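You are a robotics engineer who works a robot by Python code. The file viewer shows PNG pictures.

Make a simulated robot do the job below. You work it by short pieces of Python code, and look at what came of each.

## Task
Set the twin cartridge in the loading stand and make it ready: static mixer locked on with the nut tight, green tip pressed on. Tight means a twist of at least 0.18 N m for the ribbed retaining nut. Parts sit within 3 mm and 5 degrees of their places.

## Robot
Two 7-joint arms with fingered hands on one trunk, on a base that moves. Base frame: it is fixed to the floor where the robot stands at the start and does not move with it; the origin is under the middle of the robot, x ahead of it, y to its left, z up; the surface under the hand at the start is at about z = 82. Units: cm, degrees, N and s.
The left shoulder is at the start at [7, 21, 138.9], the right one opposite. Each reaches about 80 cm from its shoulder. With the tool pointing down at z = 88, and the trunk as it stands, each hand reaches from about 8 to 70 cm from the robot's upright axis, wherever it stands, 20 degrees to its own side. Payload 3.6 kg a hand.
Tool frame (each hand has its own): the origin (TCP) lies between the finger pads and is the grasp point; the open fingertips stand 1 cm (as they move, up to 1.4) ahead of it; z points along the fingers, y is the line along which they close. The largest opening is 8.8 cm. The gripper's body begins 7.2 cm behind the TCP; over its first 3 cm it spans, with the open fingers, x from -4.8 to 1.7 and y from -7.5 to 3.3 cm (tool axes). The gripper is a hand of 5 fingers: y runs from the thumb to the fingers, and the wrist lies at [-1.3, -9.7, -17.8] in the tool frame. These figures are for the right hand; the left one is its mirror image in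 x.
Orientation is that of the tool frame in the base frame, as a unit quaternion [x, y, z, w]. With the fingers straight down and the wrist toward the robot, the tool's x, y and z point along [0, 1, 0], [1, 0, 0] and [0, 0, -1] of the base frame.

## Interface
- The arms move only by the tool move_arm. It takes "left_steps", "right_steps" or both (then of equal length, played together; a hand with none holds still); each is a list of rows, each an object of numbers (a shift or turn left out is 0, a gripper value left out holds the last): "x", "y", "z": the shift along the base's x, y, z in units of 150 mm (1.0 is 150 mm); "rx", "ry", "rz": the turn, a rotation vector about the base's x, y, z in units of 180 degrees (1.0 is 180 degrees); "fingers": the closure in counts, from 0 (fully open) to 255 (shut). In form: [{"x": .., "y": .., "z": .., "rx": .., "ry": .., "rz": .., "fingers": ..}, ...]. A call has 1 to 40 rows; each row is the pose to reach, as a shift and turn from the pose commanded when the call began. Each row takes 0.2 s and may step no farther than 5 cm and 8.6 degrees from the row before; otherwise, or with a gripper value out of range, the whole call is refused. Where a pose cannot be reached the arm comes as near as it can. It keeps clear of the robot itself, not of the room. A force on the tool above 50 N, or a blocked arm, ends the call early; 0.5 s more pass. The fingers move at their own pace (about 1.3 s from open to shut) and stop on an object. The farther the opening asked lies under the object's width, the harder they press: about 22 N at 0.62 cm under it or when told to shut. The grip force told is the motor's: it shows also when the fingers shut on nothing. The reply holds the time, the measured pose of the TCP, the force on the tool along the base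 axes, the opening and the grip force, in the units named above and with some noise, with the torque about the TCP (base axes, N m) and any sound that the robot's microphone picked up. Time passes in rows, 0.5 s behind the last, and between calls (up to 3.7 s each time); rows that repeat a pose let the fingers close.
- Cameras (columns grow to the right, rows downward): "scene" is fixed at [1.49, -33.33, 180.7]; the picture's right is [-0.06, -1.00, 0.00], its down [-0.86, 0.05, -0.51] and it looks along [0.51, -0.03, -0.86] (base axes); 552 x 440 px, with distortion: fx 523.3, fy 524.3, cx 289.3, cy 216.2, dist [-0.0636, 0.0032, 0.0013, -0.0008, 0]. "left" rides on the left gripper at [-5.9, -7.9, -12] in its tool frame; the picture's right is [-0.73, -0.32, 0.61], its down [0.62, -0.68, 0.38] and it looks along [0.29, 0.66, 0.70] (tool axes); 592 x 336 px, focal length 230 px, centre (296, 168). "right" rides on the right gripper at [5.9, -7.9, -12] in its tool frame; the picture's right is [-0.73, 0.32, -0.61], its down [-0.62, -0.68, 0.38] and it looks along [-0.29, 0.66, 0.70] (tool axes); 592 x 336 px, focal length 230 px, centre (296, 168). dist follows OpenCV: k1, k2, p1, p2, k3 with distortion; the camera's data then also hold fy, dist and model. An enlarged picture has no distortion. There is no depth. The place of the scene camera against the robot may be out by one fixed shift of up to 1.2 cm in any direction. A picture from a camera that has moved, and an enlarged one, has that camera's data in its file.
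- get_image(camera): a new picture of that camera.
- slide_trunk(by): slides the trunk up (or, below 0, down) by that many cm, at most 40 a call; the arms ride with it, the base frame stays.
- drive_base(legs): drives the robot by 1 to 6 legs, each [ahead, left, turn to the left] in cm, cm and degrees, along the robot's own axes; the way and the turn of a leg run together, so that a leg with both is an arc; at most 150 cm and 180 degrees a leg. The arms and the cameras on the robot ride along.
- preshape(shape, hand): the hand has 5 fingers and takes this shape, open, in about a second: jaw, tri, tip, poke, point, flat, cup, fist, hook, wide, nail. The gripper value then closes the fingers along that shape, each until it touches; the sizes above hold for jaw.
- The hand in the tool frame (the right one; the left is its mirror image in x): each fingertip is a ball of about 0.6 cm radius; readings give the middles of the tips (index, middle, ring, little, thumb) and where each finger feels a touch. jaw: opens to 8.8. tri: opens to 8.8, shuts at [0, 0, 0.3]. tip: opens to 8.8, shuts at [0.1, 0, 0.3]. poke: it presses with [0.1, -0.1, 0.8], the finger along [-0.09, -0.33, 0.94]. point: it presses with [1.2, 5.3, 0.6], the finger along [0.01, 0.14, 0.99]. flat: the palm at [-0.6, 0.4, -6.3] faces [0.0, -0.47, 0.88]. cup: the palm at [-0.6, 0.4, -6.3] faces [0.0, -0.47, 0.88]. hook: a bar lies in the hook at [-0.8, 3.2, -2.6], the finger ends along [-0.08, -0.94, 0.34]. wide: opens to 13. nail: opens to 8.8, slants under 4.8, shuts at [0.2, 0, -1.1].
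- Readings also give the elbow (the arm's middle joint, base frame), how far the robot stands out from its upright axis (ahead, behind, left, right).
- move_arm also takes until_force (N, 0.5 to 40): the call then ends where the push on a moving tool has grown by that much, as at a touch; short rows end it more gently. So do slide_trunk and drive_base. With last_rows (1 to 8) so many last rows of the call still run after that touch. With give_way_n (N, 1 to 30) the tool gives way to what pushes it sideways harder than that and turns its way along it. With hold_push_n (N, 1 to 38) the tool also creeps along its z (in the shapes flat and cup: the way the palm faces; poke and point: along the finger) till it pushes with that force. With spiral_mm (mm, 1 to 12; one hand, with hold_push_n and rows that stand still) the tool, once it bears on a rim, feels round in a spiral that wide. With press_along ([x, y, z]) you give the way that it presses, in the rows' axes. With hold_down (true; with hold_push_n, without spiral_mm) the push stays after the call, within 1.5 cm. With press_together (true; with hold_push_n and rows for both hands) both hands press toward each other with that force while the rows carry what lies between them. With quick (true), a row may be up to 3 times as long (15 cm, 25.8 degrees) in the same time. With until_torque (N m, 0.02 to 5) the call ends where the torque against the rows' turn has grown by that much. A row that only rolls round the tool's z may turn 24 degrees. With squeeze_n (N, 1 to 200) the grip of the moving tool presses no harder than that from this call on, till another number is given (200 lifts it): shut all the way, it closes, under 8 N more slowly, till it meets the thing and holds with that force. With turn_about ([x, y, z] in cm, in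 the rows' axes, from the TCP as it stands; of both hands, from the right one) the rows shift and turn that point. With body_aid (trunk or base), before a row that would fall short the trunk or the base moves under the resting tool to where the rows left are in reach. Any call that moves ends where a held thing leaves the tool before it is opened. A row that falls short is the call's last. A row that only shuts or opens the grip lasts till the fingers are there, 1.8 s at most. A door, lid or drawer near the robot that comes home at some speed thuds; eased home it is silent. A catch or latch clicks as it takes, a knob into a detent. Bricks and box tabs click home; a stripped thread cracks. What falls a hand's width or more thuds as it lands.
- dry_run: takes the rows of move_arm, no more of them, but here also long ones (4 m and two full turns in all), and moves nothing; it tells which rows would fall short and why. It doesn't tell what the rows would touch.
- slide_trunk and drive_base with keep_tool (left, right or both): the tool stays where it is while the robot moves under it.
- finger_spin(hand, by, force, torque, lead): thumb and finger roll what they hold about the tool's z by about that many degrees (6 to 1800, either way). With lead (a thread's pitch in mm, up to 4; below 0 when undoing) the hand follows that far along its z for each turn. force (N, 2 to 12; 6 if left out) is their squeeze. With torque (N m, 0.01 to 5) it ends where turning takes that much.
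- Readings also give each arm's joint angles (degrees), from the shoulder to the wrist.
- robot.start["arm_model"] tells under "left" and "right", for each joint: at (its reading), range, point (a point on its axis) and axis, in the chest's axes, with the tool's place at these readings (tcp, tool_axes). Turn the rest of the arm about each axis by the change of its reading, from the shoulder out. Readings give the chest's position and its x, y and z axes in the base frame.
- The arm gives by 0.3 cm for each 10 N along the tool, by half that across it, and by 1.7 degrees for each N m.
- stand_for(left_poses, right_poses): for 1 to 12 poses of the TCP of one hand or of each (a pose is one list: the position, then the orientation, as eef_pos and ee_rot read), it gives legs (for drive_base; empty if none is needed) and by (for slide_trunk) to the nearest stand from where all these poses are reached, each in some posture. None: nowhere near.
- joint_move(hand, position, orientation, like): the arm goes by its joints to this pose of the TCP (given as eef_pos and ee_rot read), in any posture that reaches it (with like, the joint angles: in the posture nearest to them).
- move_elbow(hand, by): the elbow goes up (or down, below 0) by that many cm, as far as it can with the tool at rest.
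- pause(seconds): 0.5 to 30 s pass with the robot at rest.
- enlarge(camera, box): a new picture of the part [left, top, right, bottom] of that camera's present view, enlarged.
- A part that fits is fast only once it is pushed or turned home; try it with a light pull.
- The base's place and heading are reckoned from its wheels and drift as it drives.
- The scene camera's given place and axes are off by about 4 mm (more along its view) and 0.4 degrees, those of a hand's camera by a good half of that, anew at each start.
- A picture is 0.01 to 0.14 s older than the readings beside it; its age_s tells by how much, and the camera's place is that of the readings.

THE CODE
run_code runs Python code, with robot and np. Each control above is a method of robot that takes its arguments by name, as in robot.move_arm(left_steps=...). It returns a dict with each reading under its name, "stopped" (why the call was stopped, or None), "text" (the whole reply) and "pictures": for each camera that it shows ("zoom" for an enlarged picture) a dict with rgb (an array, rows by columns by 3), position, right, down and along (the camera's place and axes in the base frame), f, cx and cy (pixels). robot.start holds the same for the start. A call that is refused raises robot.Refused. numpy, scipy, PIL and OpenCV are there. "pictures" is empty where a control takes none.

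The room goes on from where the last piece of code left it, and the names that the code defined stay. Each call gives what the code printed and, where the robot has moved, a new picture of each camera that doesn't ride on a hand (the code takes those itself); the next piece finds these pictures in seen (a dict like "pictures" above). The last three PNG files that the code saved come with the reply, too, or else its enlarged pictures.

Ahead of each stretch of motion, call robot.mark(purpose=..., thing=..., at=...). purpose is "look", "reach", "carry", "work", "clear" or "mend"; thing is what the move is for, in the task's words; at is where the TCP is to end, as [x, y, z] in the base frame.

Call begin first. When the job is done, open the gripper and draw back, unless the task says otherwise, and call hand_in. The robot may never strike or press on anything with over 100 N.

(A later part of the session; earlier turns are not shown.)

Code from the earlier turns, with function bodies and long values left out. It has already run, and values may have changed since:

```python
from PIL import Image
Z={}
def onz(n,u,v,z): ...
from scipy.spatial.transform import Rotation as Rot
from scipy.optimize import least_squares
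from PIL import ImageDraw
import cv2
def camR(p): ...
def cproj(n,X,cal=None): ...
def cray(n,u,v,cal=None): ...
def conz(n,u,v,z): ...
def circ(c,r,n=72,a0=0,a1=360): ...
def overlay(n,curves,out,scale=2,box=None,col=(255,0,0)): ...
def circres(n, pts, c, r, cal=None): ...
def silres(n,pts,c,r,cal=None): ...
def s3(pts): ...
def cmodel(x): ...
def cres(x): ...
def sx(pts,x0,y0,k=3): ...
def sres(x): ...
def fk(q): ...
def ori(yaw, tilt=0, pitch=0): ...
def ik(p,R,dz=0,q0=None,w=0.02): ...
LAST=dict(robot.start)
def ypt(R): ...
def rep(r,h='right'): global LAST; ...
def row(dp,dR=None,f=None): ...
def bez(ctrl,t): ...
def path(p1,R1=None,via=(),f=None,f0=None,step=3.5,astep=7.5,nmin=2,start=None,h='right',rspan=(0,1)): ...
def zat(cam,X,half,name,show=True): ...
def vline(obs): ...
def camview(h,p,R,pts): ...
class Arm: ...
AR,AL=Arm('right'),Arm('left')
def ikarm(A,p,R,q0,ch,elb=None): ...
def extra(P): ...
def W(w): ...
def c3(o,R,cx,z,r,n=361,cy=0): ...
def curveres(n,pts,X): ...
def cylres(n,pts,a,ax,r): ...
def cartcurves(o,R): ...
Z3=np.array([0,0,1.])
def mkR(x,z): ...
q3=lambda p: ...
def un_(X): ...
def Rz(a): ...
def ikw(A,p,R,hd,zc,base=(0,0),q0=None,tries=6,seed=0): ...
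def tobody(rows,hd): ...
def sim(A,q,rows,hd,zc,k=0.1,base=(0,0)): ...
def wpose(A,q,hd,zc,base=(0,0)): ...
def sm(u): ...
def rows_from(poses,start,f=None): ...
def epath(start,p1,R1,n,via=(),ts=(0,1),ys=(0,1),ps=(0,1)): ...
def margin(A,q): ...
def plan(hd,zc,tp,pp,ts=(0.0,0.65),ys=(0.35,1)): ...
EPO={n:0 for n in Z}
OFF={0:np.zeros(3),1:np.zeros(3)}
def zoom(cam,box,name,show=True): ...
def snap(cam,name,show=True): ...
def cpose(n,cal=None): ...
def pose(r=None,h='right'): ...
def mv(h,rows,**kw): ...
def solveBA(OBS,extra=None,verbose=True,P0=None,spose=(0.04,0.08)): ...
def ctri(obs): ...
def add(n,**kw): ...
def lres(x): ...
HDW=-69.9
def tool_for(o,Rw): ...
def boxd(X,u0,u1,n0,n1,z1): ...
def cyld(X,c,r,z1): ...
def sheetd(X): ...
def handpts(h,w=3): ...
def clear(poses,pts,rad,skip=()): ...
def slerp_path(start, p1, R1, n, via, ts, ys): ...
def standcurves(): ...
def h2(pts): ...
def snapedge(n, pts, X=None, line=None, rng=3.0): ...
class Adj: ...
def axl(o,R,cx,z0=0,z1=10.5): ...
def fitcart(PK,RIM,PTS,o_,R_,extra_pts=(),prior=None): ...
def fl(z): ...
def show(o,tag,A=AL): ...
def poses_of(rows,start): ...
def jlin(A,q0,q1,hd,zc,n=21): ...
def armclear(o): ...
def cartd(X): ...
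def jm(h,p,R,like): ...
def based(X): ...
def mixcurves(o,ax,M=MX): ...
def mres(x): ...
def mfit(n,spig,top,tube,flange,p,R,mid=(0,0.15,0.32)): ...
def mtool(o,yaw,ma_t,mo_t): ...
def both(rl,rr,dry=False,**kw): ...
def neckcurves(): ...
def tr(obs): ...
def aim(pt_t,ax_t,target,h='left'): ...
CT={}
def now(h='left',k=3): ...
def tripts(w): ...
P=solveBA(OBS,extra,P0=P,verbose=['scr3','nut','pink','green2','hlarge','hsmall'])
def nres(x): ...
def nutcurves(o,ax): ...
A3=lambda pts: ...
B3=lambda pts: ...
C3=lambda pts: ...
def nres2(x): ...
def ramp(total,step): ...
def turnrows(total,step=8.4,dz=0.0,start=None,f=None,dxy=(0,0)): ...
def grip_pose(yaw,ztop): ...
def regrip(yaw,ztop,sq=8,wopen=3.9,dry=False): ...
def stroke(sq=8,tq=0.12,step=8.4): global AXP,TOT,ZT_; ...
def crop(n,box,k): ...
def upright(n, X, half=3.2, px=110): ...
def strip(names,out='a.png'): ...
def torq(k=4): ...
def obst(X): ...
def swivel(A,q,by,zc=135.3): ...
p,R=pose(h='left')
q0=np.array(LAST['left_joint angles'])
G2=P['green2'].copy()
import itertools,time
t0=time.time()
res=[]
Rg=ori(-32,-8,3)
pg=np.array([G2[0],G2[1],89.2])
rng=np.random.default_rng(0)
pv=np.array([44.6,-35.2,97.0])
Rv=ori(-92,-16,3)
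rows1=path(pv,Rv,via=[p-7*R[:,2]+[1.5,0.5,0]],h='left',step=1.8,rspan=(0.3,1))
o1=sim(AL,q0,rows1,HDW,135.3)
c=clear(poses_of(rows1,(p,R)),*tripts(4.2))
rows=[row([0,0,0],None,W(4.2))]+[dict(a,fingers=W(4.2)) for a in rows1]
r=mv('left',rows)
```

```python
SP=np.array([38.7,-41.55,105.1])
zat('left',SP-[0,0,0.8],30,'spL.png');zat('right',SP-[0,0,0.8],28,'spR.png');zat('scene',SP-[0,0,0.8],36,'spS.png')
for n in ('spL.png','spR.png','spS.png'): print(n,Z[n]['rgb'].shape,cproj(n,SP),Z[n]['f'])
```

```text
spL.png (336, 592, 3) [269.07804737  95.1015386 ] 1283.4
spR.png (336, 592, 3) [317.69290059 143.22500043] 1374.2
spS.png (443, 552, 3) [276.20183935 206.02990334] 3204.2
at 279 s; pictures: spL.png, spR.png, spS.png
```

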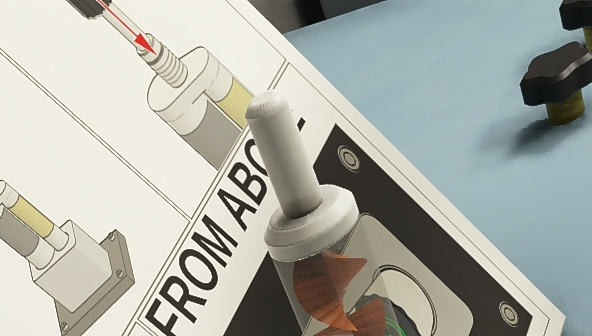

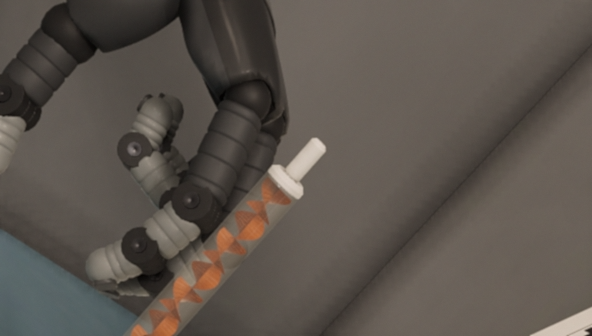

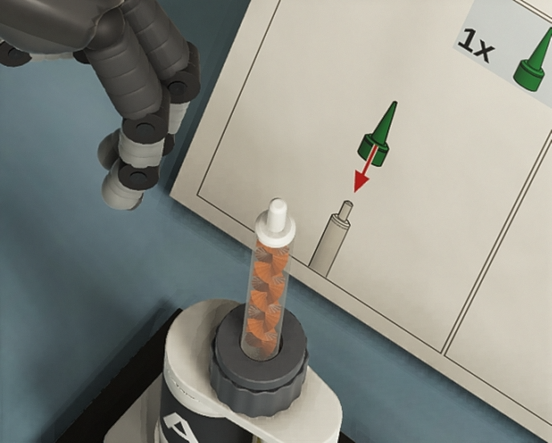

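```python
SPT=tr([('spL.png',265.5,101),('spR.png',319,142),('spS.png',277.5,204)])
SHO=tr([('spL.png',305,208),('spR.png',291.5,177.5),('spS.png',275.5,225)])
print(ctri([('spR.png',319,142),('spS.png',277.5,204)]),ctri([('spL.png',265.5,101),('spR.png',319,142)]))
robot.mark(purpose='reach',thing='green tip',at=[float(G2[0]),float(G2[1]),83.2])
r=rep(robot.move_elbow(hand='left',by=-12),'left');print(r['left_elbow'],un_(r['left_elbow']))
p,R=pose(h='left');q0=np.array(r['left_joint angles'])
rows3=path(pg,Rg,via=[pg+[0,-2,7]],h='left',step=3,f=W(3.0),f0=W(4.2))
o3=sim(AL,q0,rows3,HDW,135.3);show(o3,'go');print(armclear(o3),clear(poses_of(rows3,(p,R)),*tripts(3.5)))
print(mv('left',rows3,dry=True)['text'])
```

```text
[ 38.75 -41.56 105.11] [[-1.4, -3.9], [-0.4, 1.5], [-1.1, 0.0]]
[ 38.75 -41.6  103.92] [[-0.5, -3.3], [-1.4, 0.7], [0.1, -0.8]]
[ 38.72575556 -41.56671056 105.14934627] [ 38.77185873 -41.5238327  105.11085428]
t 280.1 stopped None pos [ 44.32633317 -35.18125305  97.06      ] ypt [-92.24 -16.06   2.87] F [-0.6, 0.0, -0.4] T [0.0, 0.02, 0.02] w 4.26 grip 0.1 q [3.2, 40.2, -2.7, 97.6, 65.7, -62.2, -14.4]
[42.27, 4.01, 111.83] [ 35.18 -29.11 111.83]
go min margin 18 maxstep 10.0 q [-33.  11.  11. 122.  -5. -55.  43.] elbow u,n,z [ 30. -51. 108.] max elbow u 39.11 wrist [ 20. -24. 106.]
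{'wall': (5.7, 4)} {'table': (6.1, 10, 4), 'tray': (4.9, 10, 12), 'pink': (6.0, 7, 8), 'green': (2.6, 10, 4), 'stand': (9.4, 0, 12), 'sheet': (11.1, 0, 21), 'wall': (24.0, 4, 1), 'cart': (4.1, 0, 8), 'mixer': (4.3, 0, 10)}
every row is in reach
left fingertips at the last pose, as now bent (base frame): [[45.1, -21.1, 89.1], [45.8, -19.8, 88.9], [43.9, -16.3, 93.5], [44.2, -15.4, 93.9], [40.7, -17.7, 88.8]]
at 280 s; pictures: scene
```

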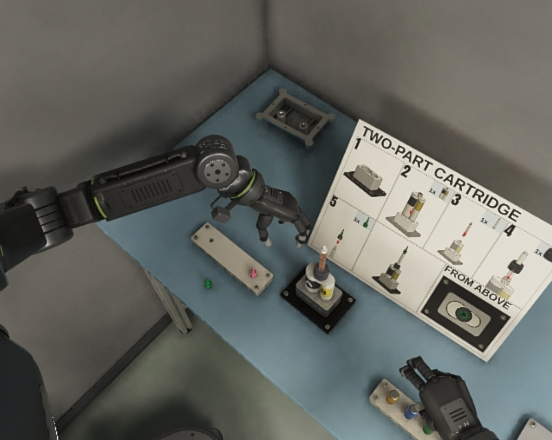

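```python
r=mv('left',rows3);print(r['left_elbow'],un_(r['left_elbow']),r['left_fingertips'])
Gm=G2-[0,0,2.0]
zat('left',Gm,45,'gL.png');zat('right',Gm,28,'gR.png');zat('scene',Gm,36,'gS.png')
for n in ('gL.png','gR.png','gS.png'): print(n,cproj(n,G2),cproj(n,G2-[0,0,3.95]))
```

```text
t 282.9 stopped None pos [ 43.09215356 -19.55270863  89.39      ] ypt [-31.9   -7.95   2.89] F [-0.4, 0.3, 0.3] T [0.0, -0.03, 0.0] w 2.99 grip 0.1 q [-32.7, 11.7, 10.8, 122.3, -4.7, -55.2, 44.5]
    []
[23.72, 16.15, 108.69] [ 31.   -50.88 108.69] [[-0.7, 2.15, 0.26], [0.83, 2.13, 0.3], [2.1, -0.61, -4.7], [3.1, -0.67, -5.21], [0.1, -2.26, 0.2]]
gL.png [256.75172509 139.23650628] [327.97134109 192.70876447]
gR.png [326.22053337 122.87546471] [266.73600036 211.14950603]
gS.png [268.41144271 194.22349049] [284.83360417 241.54866827]
at 283 s; pictures: scene, gL.png, gR.png, gS.png
```

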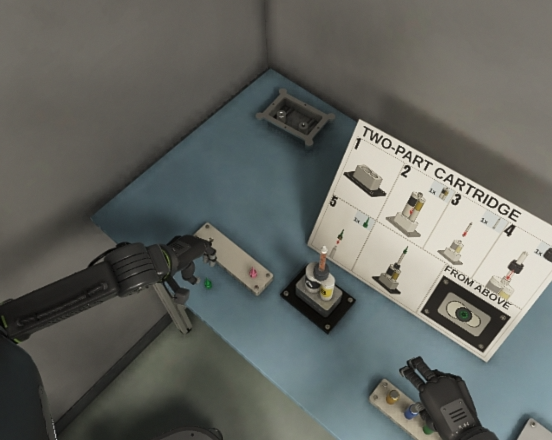

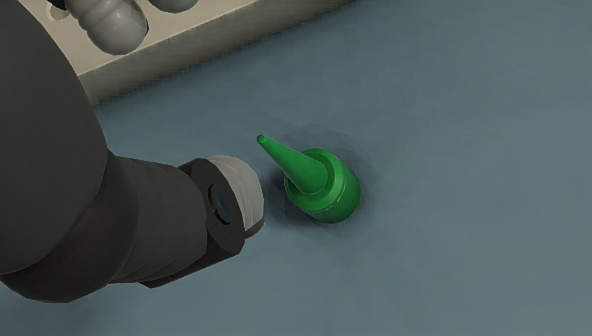

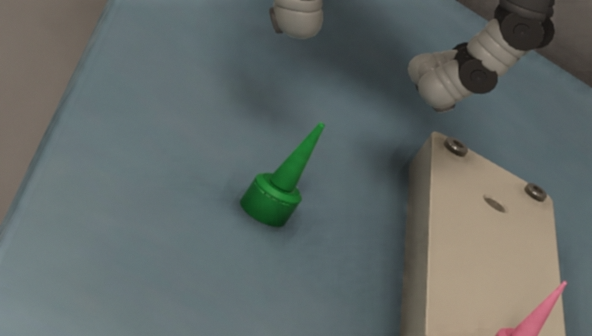

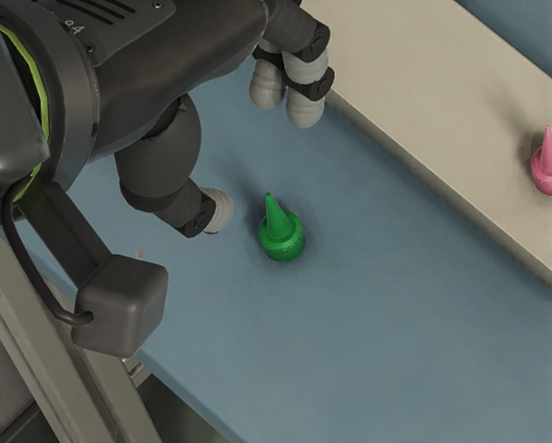

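```python
GA=tr([('gL.png',260.5,138),('gR.png',322,124.5),('gS.png',268,194)])
print(conz('gL.png',260.5,138,86.08),ctri([('gL.png',260.5,138),('gR.png',322,124.5)]),ctri([('gL.png',260.5,138),('gS.png',268,194)]))
# silhouette fit in the left camera only
def greenmask(n):
    im=np.asarray(Z[n]['rgb']).astype(float);return (im[...,1]-0.5*(im[...,0]+im[...,2]))/(im.sum(-1)/3+10)
def tipmodel(o,a,Rb=0.72,hb=1.15,H=3.95,rc=0.40,ra=0.08):
    Rm=mkR([1,0,0],a)
    base=np.vstack([c3(o,Rm,0,0,Rb,48),c3(o,Rm,0,hb-0.12,Rb,48),c3(o,Rm,0,hb,Rb-0.12,48)])
    cone=np.vstack([c3(o,Rm,0,hb,rc,48),c3(o,Rm,0,H,ra,48)])
    return base,cone
from scipy.spatial import ConvexHull
def contour(n,th=0.3):
    g=greenmask(n);g4=cv2.resize(g.astype(np.float32),None,fx=4,fy=4,interpolation=cv2.INTER_LINEAR);m=(g4>th).astype(np.uint8)
    cs,_=cv2.findContours(m,cv2.RETR_EXTERNAL,cv2.CHAIN_APPROX_NONE);c=max(cs,key=cv2.contourArea)[:,0,:].astype(float)
    return ((c+0.5)/4-0.5)[::6]
def sdpoly(pts,uv):
    h=ConvexHull(uv);return (pts@h.equations[:,:2].T+h.equations[:,2]).max(1)
def silres(n,pts,o,a,**k):
    b,c=tipmodel(o,a,**k);return np.minimum(sdpoly(pts,cproj(n,b)),sdpoly(pts,cproj(n,c)))
CT_={n:contour(n) for n in ('gL.png','gR.png','gS.png')}
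f=lambda x:np.concatenate([silres(n,CT_[n],x[:3]+(0 if i==0 else cpose(n)[1][:,:2]@x[6+2*i:8+2*i]),Z3,Rb=x[3],hb=x[4],H=x[5],rc=x[6],ra=x[7]) for i,n in enumerate(CT_)]+[x[8:]*20])
s=least_squares(f,np.r_[G2-[0,0,3.95],0.72,1.15,3.95,0.4,0.08,0,0,0,0],loss='soft_l1');print(s.x.round(3),np.sqrt(np.mean(s.fun**2)))
GB=s.x[:3];TM=dict(Rb=s.x[3],hb=s.x[4],H=s.x[5],rc=s.x[6],ra=s.x[7])
overlay('gL.png',tipmodel(GB,Z3,**TM),'a.png',3,box=[220,110,400,250])
p,R=pose(h='left');pn,Rn=now();print(p,pn,ypt(Rn))
for w in (3.0,2.6):
    print(clear([(np.array([GB[0],GB[1],83.35]),R)],*tripts(w)))
```

```text
[ 42.88 -19.72  85.99] [[-1.5, 2.9], [2.6, 0.4], [0.8, 1.6]]
[ 42.83061116 -19.7812621   86.08      ] [ 42.8186745  -19.75195506  86.01027063] [ 42.81080861 -19.75142364  86.1878093 ]
[ 4.2819e+01 -1.9775e+01  8.2144e+01  7.0700e-01  1.2440e+00  3.9490e+00
  3.8500e-01  9.2000e-02 -1.3800e-01  5.0000e-03 -8.3000e-02 -4.2000e-02] 0.38499920444689034
[ 43.09215356 -19.55270863  89.39      ] [ 42.87715678 -19.68682276  89.27789008] [-31.82  -7.93   2.81]
{'table': (0.3, 0, 4), 'tray': (0.8, 0, 9), 'pink': (5.3, 0, 10), 'green': (0.8, 0, 4), 'stand': (14.8, 0, 10), 'sheet': (17.8, 0, 10), 'wall': (26.3, 0, 1), 'cart': (16.6, 0, 10), 'mixer': (18.9, 0, 10)}
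{'table': (0.3, 0, 4), 'tray': (1.0, 0, 9), 'pink': (5.4, 0, 10), 'green': (0.6, 0, 4), 'stand': (14.8, 0, 10), 'sheet': (18.0, 0, 10), 'wall': (26.3, 0, 1), 'cart': (16.6, 0, 10), 'mixer': (18.9, 0, 10)}
at 283 s; pictures: a.png
```

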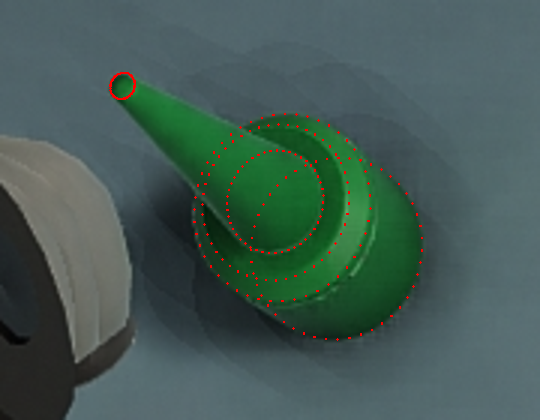

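```python
pn,Rn=now(k=6)
tgt=GB+[0,0,0.82]-Rn@np.array([0.08,0.05,0.28]);d=tgt-pn;print(pn,tgt,d)
robot.mark(purpose='reach',thing='green tip',at=tgt.tolist())
rows=path(p+d,None,via=[p+d*[1,1,0.4]],h='left',step=1.2,f=W(2.55),f0=W(3.0))
r=mv('left',rows,until_force=3)
print(r['left_fingertips'],now(k=5)[0])
zat('left',GB+[0,0,1.5],45,'g2L.png');zat('right',GB+[0,0,1.5],28,'g2R.png');zat('scene',GB+[0,0,1.5],36,'g2S.png')
```

```text
[ 42.87715678 -19.68682276  89.27789008] [ 42.74307809 -19.77628282  83.24989888] [-0.13407869 -0.08946007 -6.0279912 ]
t 285.9 stopped None pos [ 42.81941595 -19.74895897  83.27      ] ypt [-31.9   -7.95   2.89] F [0.0, 0.3, 0.4] T [0.01, -0.03, 0.01] w 2.68 grip 0.0 q [-30.5, 12.2, 6.8, 109.5, -10.0, -45.0, 50.5]
    []
[[-0.73, 1.89, 0.28], [0.84, 1.96, 0.26], [2.1, -0.61, -4.7], [3.1, -0.67, -5.21], [0.07, -2.01, 0.2]] [ 42.69769351 -19.76841463  83.08139386]
at 286 s; pictures: scene, g2L.png, g2R.png, g2S.png
```

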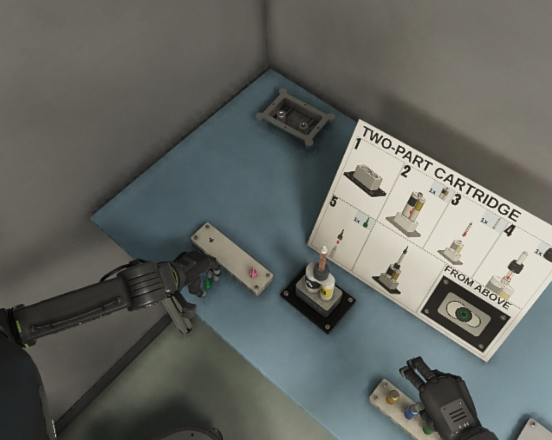

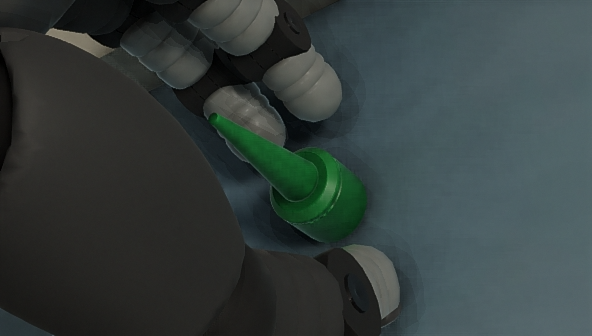

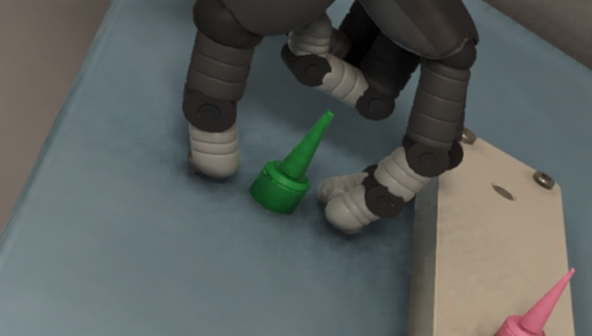

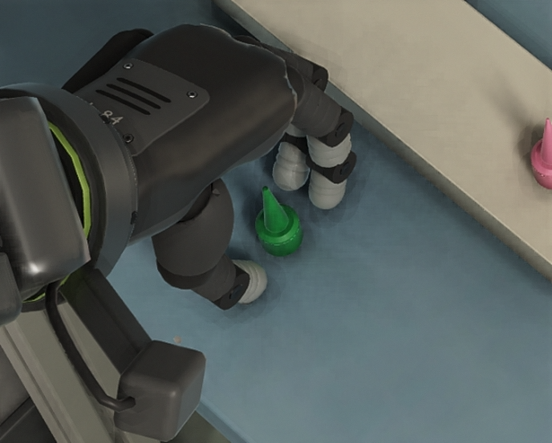

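```python
def toolpose(n):
    g=Z[n];R_=camR(g)@CT['left'][1].T;p_=np.array(g['position'])-R_@CT['left'][0];f=OFF[EPO[n]];B=Rz(f[2]);return B@p_+[f[0],f[1],0],B@R_
def fittip(names,o0,a0=Z3,freeax=True,th=0.3,w=8,dmax=3):
    C={n:contour(n,th) for n in names}
    def f(x):
        a=a0+np.r_[x[3:5],0]*freeax
        return np.concatenate([silres(n,C[n],x[:3]+(0 if i==0 else cpose(n)[1][:,:2]@x[3+2*i:5+2*i]),a,**TM) for i,n in enumerate(names)]+[x[5:]*w,x[3:5]*1e-3])
    x=np.r_[o0,0,0,np.zeros(2*len(names)-2)]
    s=least_squares(f,x,loss='soft_l1');s=least_squares(f,s.x,loss='cauchy',f_scale=0.7)
    a=a0+np.r_[s.x[3:5],0]*freeax;a/=np.linalg.norm(a)
    print('tip base',s.x[:3].round(2),'axis',a.round(3),'shifts',s.x[5:].round(2),'med res',np.median(np.abs(s.fun)).round(2));return s.x[:3],a
o_,a_=fittip(['g2L.png','g2R.png','g2S.png'],GB,freeax=False)
pt,Rt=toolpose('g2L.png');print(pt,'axis pt in tool',Rt.T@(o_+[0,0,0.8]-pt))
print('tips world',(np.array(LAST['left_fingertips'])@Rt.T+pt).round(2),'heights over base',(np.array(LAST['left_fingertips'])@Rt.T+pt)[:,2]-o_[2])
```

```text
tip base [ 42.9  -19.67  82.03] axis [0. 0. 1.] shifts [-0.07 -0.02  0.02 -0.02] med res 0.28
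[ 42.69769351 -19.76841463  83.08139386] axis pt in tool [0.22687059 0.1076012  0.2288174 ]
tips world [[ 43.92 -21.41  83.  ]
 [ 44.8  -20.12  82.8 ]
 [ 43.42 -17.    87.41]
 [ 43.91 -16.06  87.77]
 [ 41.02 -18.69  82.77]] heights over base [0.97207755 0.77582859 5.37650977 5.73804527 0.74481012]
at 286 s; pictures: none, as the robot has not moved
```

```python
d=Rt[:,0]*0.13;d[2]=0.02
r=mv('left',[row(d,None,W(2.0)),row(d,None,255),row(d,None,255)],squeeze_n=6)
print(r['left_fingertips'],r['left_touch'])
zat('left',GB+[0,0,1.5],45,'g3L.png');zat('right',GB+[0,0,1.5],28,'g3R.png');zat('scene',GB+[0,0,1.5],36,'g3S.png')
o_,a_=fittip(['g3L.png','g3R.png','g3S.png'],GB)
```

```text
t 287.8 stopped None pos [ 42.8001087  -19.69868741  83.19      ] ypt [-31.9   -7.95   2.89] F [-0.7, 0.2, -0.1] T [0.0, -0.02, 0.01] w 0.84 grip 6.2 q [-30.7, 12.4, 6.9, 109.6, -9.8, -45.0, 50.5]
    ['left_mean force: [0.06, 0.16, 0.14]', 'left_touch: [[-0.42, 0.48, 0.21], [0.49, 0.71, 0.38], -, -, [0.1, -0.73, 0.16]]']
[[-0.63, 0.85, 0.32], [0.76, 0.86, 0.36], [2.1, -0.5, -5.17], [2.99, -0.71, -5.57], [-0.02, -1.13, 0.26]] [[-0.42, 0.48, 0.21], [0.49, 0.71, 0.38], None, None, [0.1, -0.73, 0.16]]
tip base [ 42.83 -19.63  82.03] axis [0.039 0.012 0.999] shifts [-0.1  -0.07 -0.04 -0.03] med res 0.47
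at 288 s; pictures: scene, g3L.png, g3R.png, g3S.png
```

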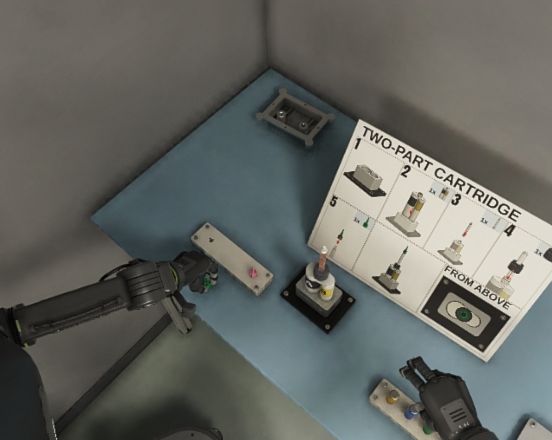

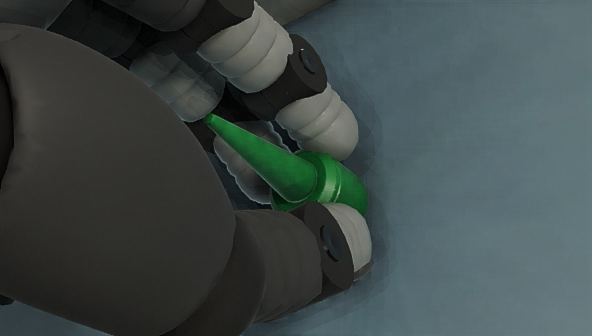

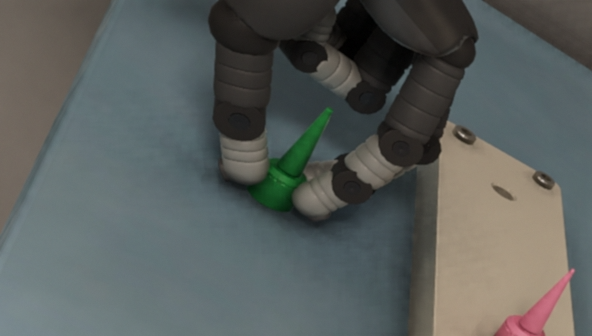

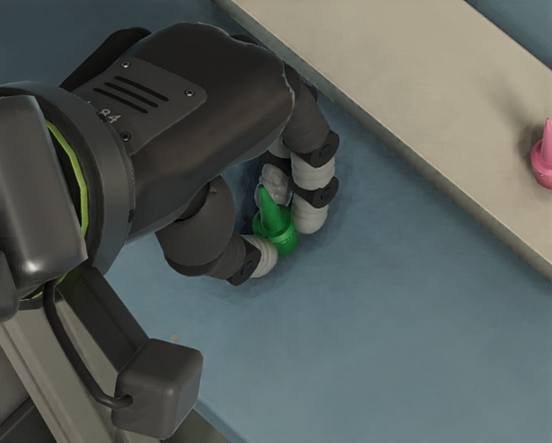

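```python
p,R=pose(h='left');q0=np.array(LAST['left_joint angles'])
pt,Rt=toolpose('g3L.png');TB=Rt.T@(o_-pt);TA=Rt.T@a_;print('tip base in tool',TB.round(2),'axis',TA.round(3))
for yaw in (-60,-68,-78,-88):
    Re=ori(yaw,-8,3);pe=SPT+[0,0,1.2]-Re@TB
    rows=path(pe,Re,via=[p+[0,0,7],[38,-34,95],pe+[0,3,4],pe+[0,0,2]],rspan=(0.15,0.8),step=2.2,astep=6,h='left')
    o=sim(AL,q0,rows,HDW,135.3);show(o,str(yaw));print('   ',len(rows),armclear(o),[round(margin(AL,x[0])) for x in o][-6:])
    ps=poses_of(rows,(p,R));print('   ',clear(ps[2:],*tripts(0.9)),clear(ps[2:],np.array([TB]),np.array([0.72])))
```

```text
tip base in tool [0.28 0.04 1.09] axis [-0.109  0.076 -0.991]
-60 min margin -1 maxstep 7.0 q [ 36.  53. -45. 118.  31. -75.  64.] elbow u,n,z [ 34. -19. 120.] max elbow u 33.87 wrist [  7.  -9. 124.]
    22 {} [-1, 0, 1, 3, 5, 6]
    {'table': (1.8, 0, 12), 'tray': (2.3, 0, 9), 'pink': (3.9, 3, 9), 'green': (-0.2, 0, 12), 'stand': (10.0, 7, 8), 'sheet': (17.4, 19, 14), 'wall': (26.5, 0, 1), 'cart': (6.3, 11, 8), 'mixer': (1.4, 14, 8)} {'table': (0.9, 0, 0), 'tray': (3.6, 1, 0), 'pink': (4.3, 5, 0), 'green': (-1.1, 0, 0), 'stand': (10.1, 7, 0), 'sheet': (18.4, 19, 0), 'wall': (32.5, 0, 0), 'cart': (6.5, 11, 0), 'mixer': (0.5, 19, 0)}
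-68 min margin 5 maxstep 6.0 q [ 33.  53. -40. 117.  36. -70.  53.] elbow u,n,z [ 34. -20. 120.] max elbow u 34.76 wrist [  8.  -8. 124.]
    22 {} [5, 5, 6, 7, 9, 11]
    {'table': (1.8, 0, 12), 'tray': (2.3, 0, 9), 'pink': (3.9, 3, 9), 'green': (-0.2, 0, 12), 'stand': (10.0, 7, 8), 'sheet': (17.4, 19, 21), 'wall': (26.5, 0, 1), 'cart': (6.3, 11, 8), 'mixer': (1.4, 14, 8)} {'table': (0.9, 0, 0), 'tray': (3.6, 1, 0), 'pink': (4.3, 5, 0), 'green': (-1.1, 0, 0), 'stand': (10.1, 7, 0), 'sheet': (18.4, 19, 0), 'wall': (32.5, 0, 0), 'cart': (6.5, 11, 0), 'mixer': (0.5, 19, 0)}
-78 min margin 11 maxstep 6.0 q [ 30.  53. -36. 115.  44. -66.  39.] elbow u,n,z [ 35. -20. 119.] max elbow u 36.23 wrist [  9.  -7. 124.]
    22 {} [11, 11, 11, 12, 14, 15]
    {'table': (1.8, 0, 12), 'tray': (2.3, 0, 9), 'pink': (3.9, 3, 9), 'green': (-0.2, 0, 12), 'stand': (10.0, 7, 8), 'sheet': (17.1, 19, 21), 'wall': (26.5, 0, 1), 'cart': (6.2, 10, 9), 'mixer': (1.4, 19, 4)} {'table': (0.9, 0, 0), 'tray': (3.6, 1, 0), 'pink': (4.3, 5, 0), 'green': (-1.1, 0, 0), 'stand': (10.1, 7, 0), 'sheet': (18.4, 19, 0), 'wall': (32.5, 0, 0), 'cart': (6.5, 12, 0), 'mixer': (0.5, 19, 0)}
-88 min margin 14 maxstep 6.0 q [ 30.  53. -34. 112.  53. -63.  24.] elbow u,n,z [ 35. -20. 119.] max elbow u 37.52 wrist [ 10.  -5. 124.]
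    22 {} [15, 15, 14, 16, 17, 18]
    {'table': (1.8, 0, 12), 'tray': (2.3, 0, 9), 'pink': (3.9, 3, 9), 'green': (-0.2, 0, 12), 'stand': (10.0, 7, 8), 'sheet': (16.8, 19, 21), 'wall': (26.5, 0, 1), 'cart': (6.2, 10, 9), 'mixer': (1.4, 19, 4)} {'table': (0.9, 0, 0), 'tray': (3.6, 1, 0), 'pink': (4.3, 5, 0), 'green': (-1.1, 0, 0), 'stand': (10.1, 7, 0), 'sheet': (18.4, 19, 0), 'wall': (32.5, 0, 0), 'cart': (6.5, 12, 0), 'mixer': (0.5, 19, 0)}
at 288 s; pictures: none, as the robot has not moved
```

```python
Re=ori(-82,-8,3);pe=SPT+[0,0,1.2]-Re@TB
rows=path(pe,Re,via=[p+[0,0,8],[38,-33,95],pe+[0,4,4],pe+[0,0,2.5]],rspan=(0.15,0.8),step=2.2,astep=6,h='left')
dr=mv('left',rows,dry=True)['text'];print(dr)
assert 'every row is in reach' in dr
robot.mark(purpose='carry',thing='green tip',at=(pe-[0,0,1.2]).tolist())
r=mv('left',rows);print(un_(r['left_elbow']),r['left_fingertips'])
X_=SPT+[0,0,1.6]
zat('left',X_,45,'h1L.png');zat('right',X_,28,'h1R.png');zat('scene',X_,36,'h1S.png')
```

```text
every row is in reach
left fingertips at the last pose, as now bent (base frame): [[38.6, -41.8, 107.3], [40.1, -41.7, 107.1], [41.8, -39.6, 112.1], [42.7, -39.3, 112.4], [39.0, -39.8, 107.2]]
t 292.7 stopped None pos [ 38.68912558 -41.45396304 107.56      ] ypt [-82.14  -8.16   2.95] F [-0.1, 0.1, 0.1] T [0.02, 0.01, -0.04] w 0.76 grip 6.0 q [24.7, 47.8, -26.3, 114.0, 45.6, -69.2, 28.1]
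    ['left_touch: [[-0.5, 0.61, 0.2], [0.37, 0.58, 0.25], -, -, [-0.03, -0.56, 0.15]]']
[ 33.61 -21.86 116.64] [[-0.63, 0.85, 0.32], [0.71, 0.89, 0.35], [2.15, -0.46, -5.57], [3.08, -0.48, -5.85], [-0.02, -1.13, 0.26]]
at 293 s; pictures: scene, h1L.png, h1R.png, h1S.png
```

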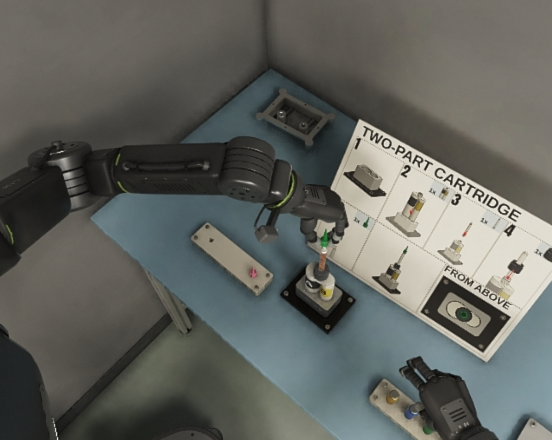

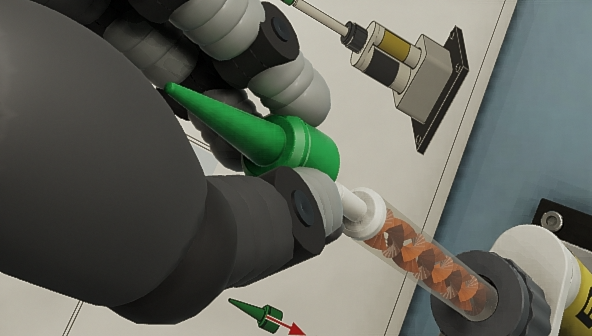

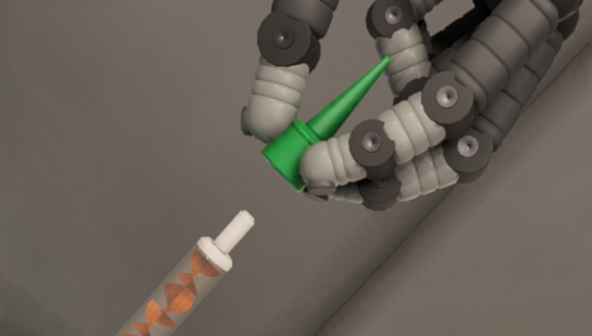

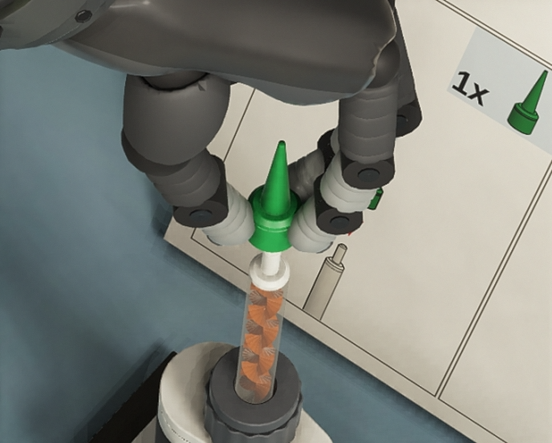

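```python
zat('left',SPT+[0,0,1.2],34,'h2L.png');zat('right',SPT+[0,0,1.8],24,'h2R.png');zat('scene',SPT+[0,0,1.6],22,'h2S.png')
for n in ('h2L.png','h2R.png','h2S.png'): print(n,Z[n]['f'],cproj(n,SPT),cproj(n,SHO))
```

```text
h2L.png 1133.7 [332.46211395 193.33645938] [365.2265515  215.60358775]
h2R.png 1608.6 [242.4663641  225.98288687] [209.02677028 266.66703443]
h2S.png 5235.8 [272.28467511 263.26860096] [271.03122158 296.19098395]
at 293 s; pictures: h2L.png, h2R.png, h2S.png
```

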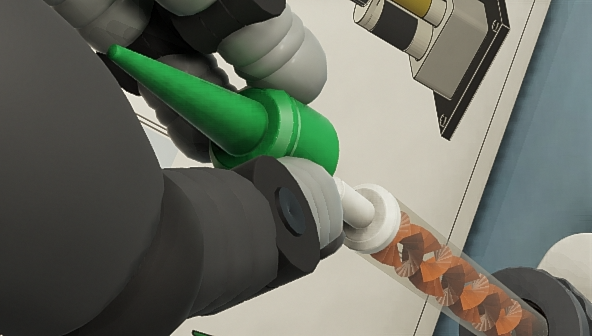

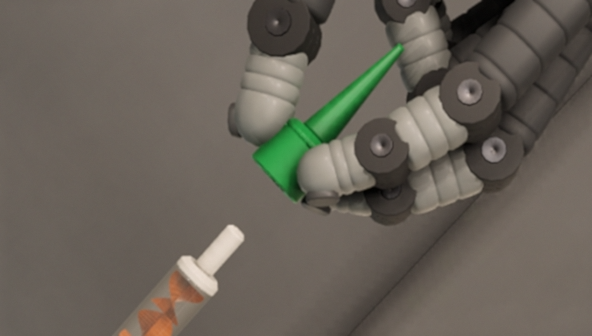

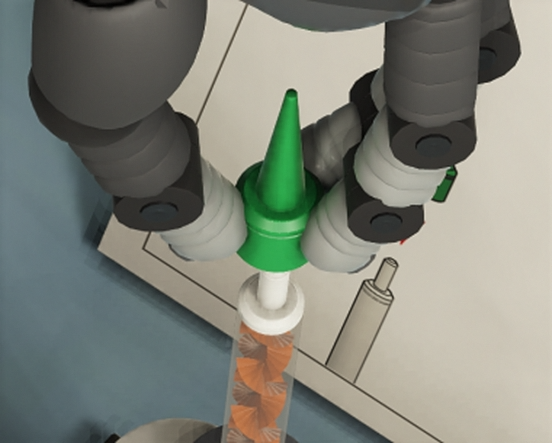

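```python
def spmodel(c):
    I=np.eye(3)
    return [c3(c,I,0,0,0.17,24),c3(c,I,0,-0.09,0.25,30),c3(c,I,0,-1.2,0.25,30),c3(c,I,0,-1.2,0.42,40),c3(c,I,0,-1.32,0.53,50),c3(c,I,0,-1.55,0.53,50)]
S0=np.array([38.75,-41.57,105.12])
ims=[]
for n,box in (('h2L.png',[300,150,420,270]),('h2R.png',[160,195,280,315]),('h2S.png',[212,230,332,350])):
    overlay(n,spmodel(S0),'t.png',4,box=box);ims.append(np.asarray(Image.open('t.png')))
Image.fromarray(np.hstack(ims)).save('a.png')
```

```text
at 293 s; pictures: t.png, a.png
```

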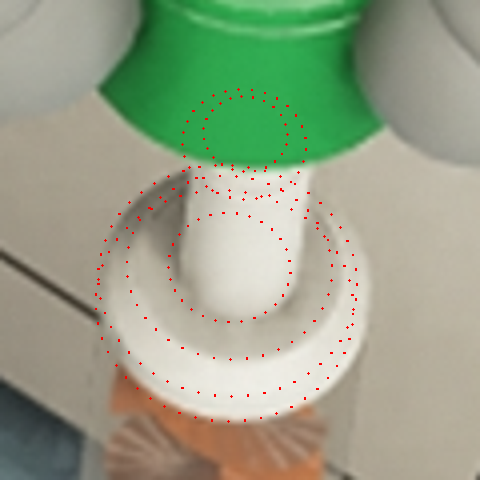

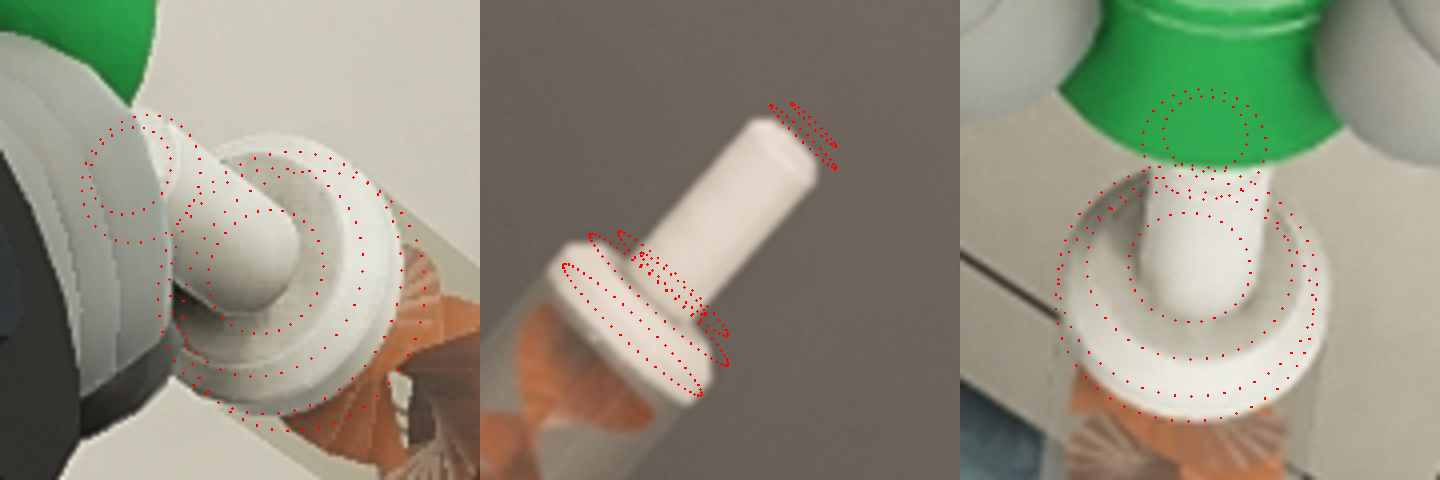

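```python
def fitrel(offs,o0,a0=Z3,out='a.png'):
    C={n:contour(n,0.3)-np.array(offs[n]) for n in offs}
    def res(x,n):
        a=np.r_[x[3:5],1];a/=np.linalg.norm(a);return silres(n,C[n],x[:3],a,**TM)
    x=np.r_[o0,a0[:2]/a0[2]]
    s=least_squares(lambda x:np.concatenate([np.maximum(res(x,n),0.25*res(x,n)) for n in C]),x,loss='soft_l1');x=s.x
    for th in (3,2,1.5):
        keep={n:res(x,n)>-th for n in C}
        s=least_squares(lambda x:np.concatenate([res(x,n)[keep[n]] for n in C]),x,loss='cauchy',f_scale=0.7);x=s.x
    a=np.r_[x[3:5],1];a/=np.linalg.norm(a)
    print('base',x[:3].round(3),'axis',a.round(3),'lean',np.degrees(np.arccos(a[2])).round(1),'med',[np.median(np.abs(res(x,n)[keep[n]])).round(2) for n in C],[int(keep[n].sum()) for n in C])
    ims=[]
    for n in C:
        im=np.asarray(Z[n]['rgb']).astype(np.uint8);c=(cproj(n,x[:3]+1.8*a)+offs[n]).astype(int);c=np.clip(c,125,np.array(im.shape[1::-1])-125)
        I=Image.fromarray(im[c[1]-125:c[1]+125,c[0]-125:c[0]+125]).resize((500,500),Image.BICUBIC);d=ImageDraw.Draw(I)
        for cv_ in tipmodel(x[:3],a,**TM):
            for u,v in (cproj(n,cv_)+offs[n]-c+125+0.5)*2-0.5: d.ellipse([u-.7,v-.7,u+.7,v+.7],fill=(255,0,0))
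        ims.append(np.asarray(I))
    Image.fromarray(np.hstack(ims)).save(out);return x[:3],a
offs={'h2L.png':(-5.8,-3.8),'h2R.png':(-4.5,3.8),'h2S.png':(2.5,0)}
o_,a_=fitrel(offs,S0+[0,0,1.3])
print('base - spout',o_-S0)
for pair in (('h2L.png','h2R.png'),('h2R.png','h2S.png'),('h2L.png','h2S.png')):
    fitrel({n:offs[n] for n in pair},o_,a_,'t.jpg')
```

```text
base [ 38.563 -41.464 106.5  ] axis [ 0.098 -0.016  0.995] lean 5.7 med [np.float64(0.57), np.float64(0.66), np.float64(0.43)] [261, 190, 199]
base - spout [-0.18739999  0.10600791  1.37973087]
base [ 38.561 -41.457 106.512] axis [ 0.097 -0.015  0.995] lean 5.7 med [np.float64(0.46), np.float64(0.4)] [259, 192]
base [ 38.571 -41.457 106.481] axis [ 0.086 -0.017  0.996] lean 5.0 med [np.float64(0.41), np.float64(0.36)] [191, 206]
base [ 38.564 -41.472 106.495] axis [ 0.1   -0.016  0.995] lean 5.8 med [np.float64(0.44), np.float64(0.3)] [260, 195]
at 293 s; pictures: a.png
```

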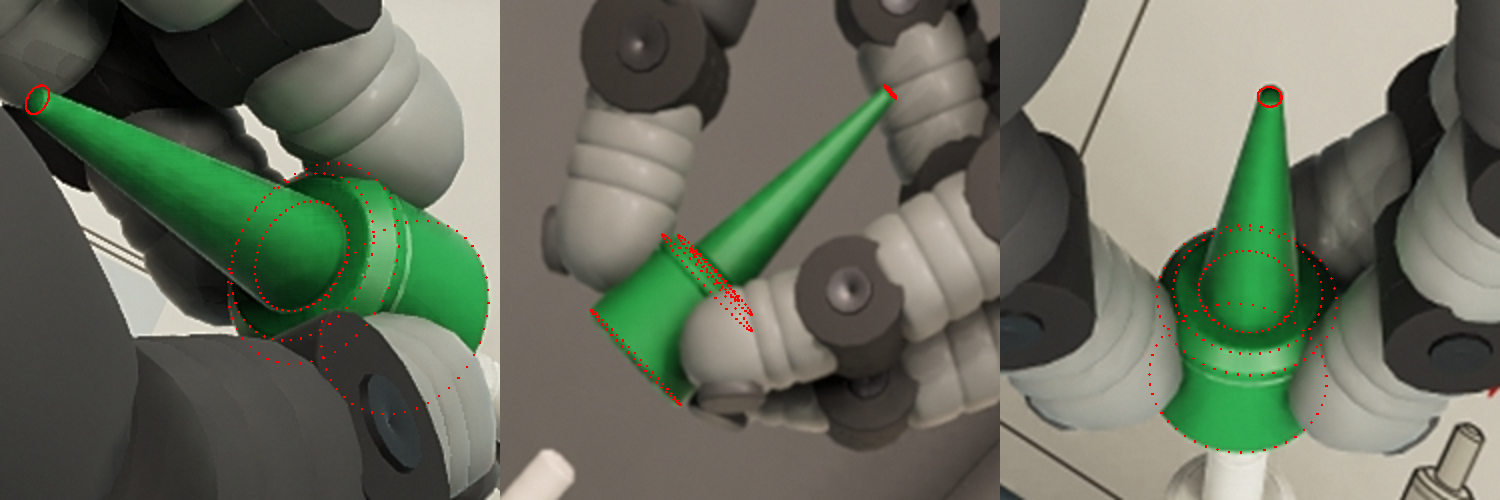

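```python
p,R=pose(h='left');pn,Rn=now(k=6);q0=np.array(LAST['left_joint angles'])
v=np.cross(a_,Z3);dR=Rot.from_rotvec(v/np.linalg.norm(v)*np.arcsin(np.linalg.norm(v))).as_matrix()
# base of the tip from the TCP (same picture epoch)
pt,Rt=toolpose('h2L.png');oL=o_+ (conz('h2L.png',*(cproj('h2L.png',S0)+offs['h2L.png']),S0[2])-S0)
lever=oL-pt;print('lever',lever.round(2),'in tool',(Rt.T@lever).round(2),(Rt.T@a_).round(3))
d=(S0+[0,0,0.35]-o_)-(dR@lever-lever);print(d,ypt(dR@R))
rows=path(p+d,dR@R,h='left',step=0.5,astep=2.5)
o=sim(AL,q0,rows,HDW,135.3);show(o,'align');dr=mv('left',rows,dry=True)['text'];print(dr)
assert 'every row is in reach' in dr and margin(AL,o[-1][0])>5
r=mv('left',rows)
zat('left',SPT+[0,0,1.2],34,'h3L.png');zat('right',SPT+[0,0,1.4],24,'h3R.png');zat('scene',SPT+[0,0,1.6],22,'h3S.png')
```

```text
lever [ 0.06 -0.1  -1.02] in tool [0.19 0.06 1.01] [-0.047  0.078 -0.996]
[ 0.08802314 -0.09009697 -1.04192534] [-82.3   -2.73   4.61]
align min margin 13 maxstep 3.0 q [ 29.  52. -36. 115.  40. -65.  34.] elbow u,n,z [ 35. -20. 119.] max elbow u 34.6 wrist [  9.  -8. 124.]
every row is in reach
left fingertips at the last pose, as now bent (base frame): [[38.7, -41.9, 106.2], [40.1, -41.8, 106.1], [41.4, -39.8, 111.7], [42.4, -39.5, 112.1], [39.1, -39.9, 106.1]]
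t 294.2 stopped None pos [ 38.80952863 -41.42562393 106.35      ] ypt [-82.29  -2.75   4.51] F [-0.6, -0.9, 1.0] T [0.0, 0.01, -0.01] w 0.76 grip 6.2 q [23.8, 47.3, -28.6, 115.3, 38.1, -68.9, 28.7]
    ['left_touch: [[-0.48, 0.62, 0.19], [0.4, 0.54, 0.38], -, -, [-0.06, -0.57, 0.18]]']
at 294 s; pictures: scene, h3L.png, h3R.png, h3S.png
```

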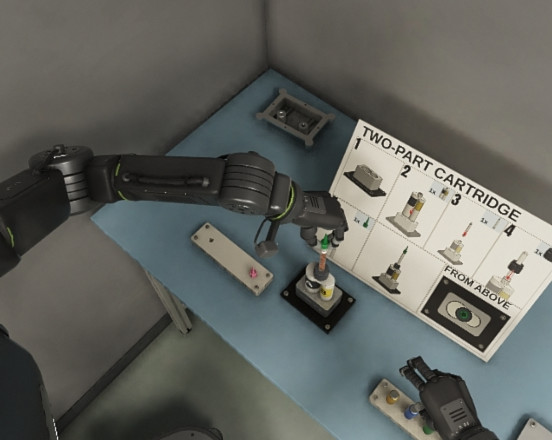

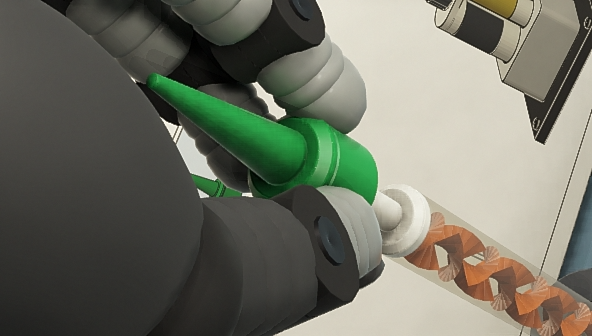

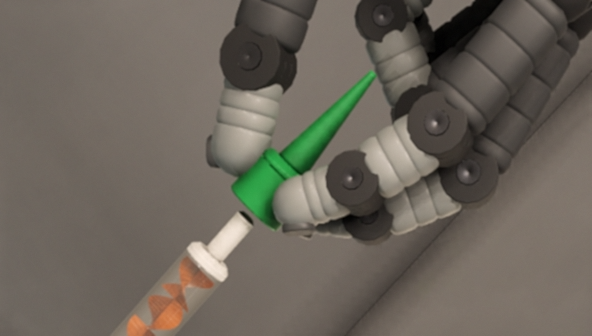

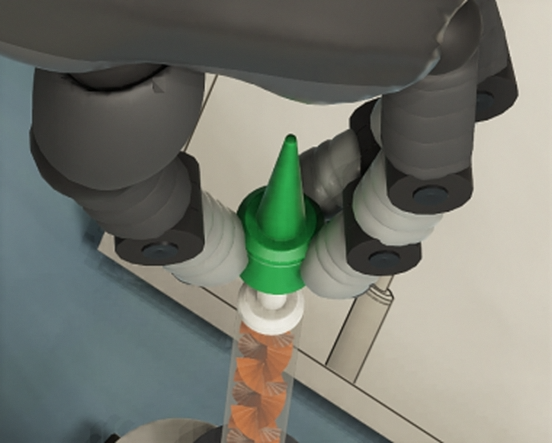

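```python
def getoff(n,ref,refoff,X,half=22):
    # offset of the collar against the model, by matching it with the earlier picture
    A=cv2.cvtColor(np.asarray(Z[ref]['rgb']).astype(np.uint8),cv2.COLOR_RGB2GRAY).astype(np.float32);B=cv2.cvtColor(np.asarray(Z[n]['rgb']).astype(np.uint8),cv2.COLOR_RGB2GRAY).astype(np.float32)
    ca=cproj(ref,X)+refoff;cb=cproj(n,X)
    T=cv2.getRectSubPix(A,(2*half+1,2*half+1),tuple(map(float,ca)));Sx=cv2.getRectSubPix(B,(2*half+41,2*half+41),tuple(map(float,cb)))
    up=lambda I:cv2.resize(I,None,fx=4,fy=4,interpolation=cv2.INTER_CUBIC)
    m=cv2.matchTemplate(up(Sx),up(T),cv2.TM_CCOEFF_NORMED);_,mx,_,loc=cv2.minMaxLoc(m);return np.array(loc)/4-20,round(mx,2)
offs3={}
for c in 'LRS':
    of,mx=getoff('h3%s.png'%c,'h2%s.png'%c,offs['h2%s.png'%c],S0-[0,0,1.55]);offs3['h3%s.png'%c]=of;print(c,of,mx)
o3_,a3_=fitrel(offs3,S0+[0,0,0.3],out='b.png');print('base - spout',o3_-S0)
ims=[]
for n in offs3:
    c=(cproj(n,S0-[0,0,0.8])).astype(int);box=[c[0]-60,c[1]-60,c[0]+60,c[1]+60]
    im=Image.fromarray(np.asarray(Z[n]['rgb']).astype(np.uint8)[box[1]:box[3],box[0]:box[2]]).resize((480,480),Image.BICUBIC);d=ImageDraw.Draw(im)
    for cv_ in spmodel(S0):
        for u,v in (cproj(n,cv_)+offs3[n]-box[:2]+0.5)*4-0.5: d.ellipse([u-.8,v-.8,u+.8,v+.8],fill=(255,0,0))
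    ims.append(np.asarray(im))
Image.fromarray(np.hstack(ims)).save('a.png')
```

```text
L [-2.   -7.75] 0.88
R [-4.75  3.75] 1.0
S [2.5 1. ] 0.63
base [ 38.773 -41.538 105.323] axis [-0.007 -0.001  1.   ] lean 0.4 med [np.float64(0.37), np.float64(0.35), np.float64(1.26)] [238, 186, 153]
base - spout [0.02334607 0.03167137 0.20332819]
at 294 s; pictures: b.png, a.png
```

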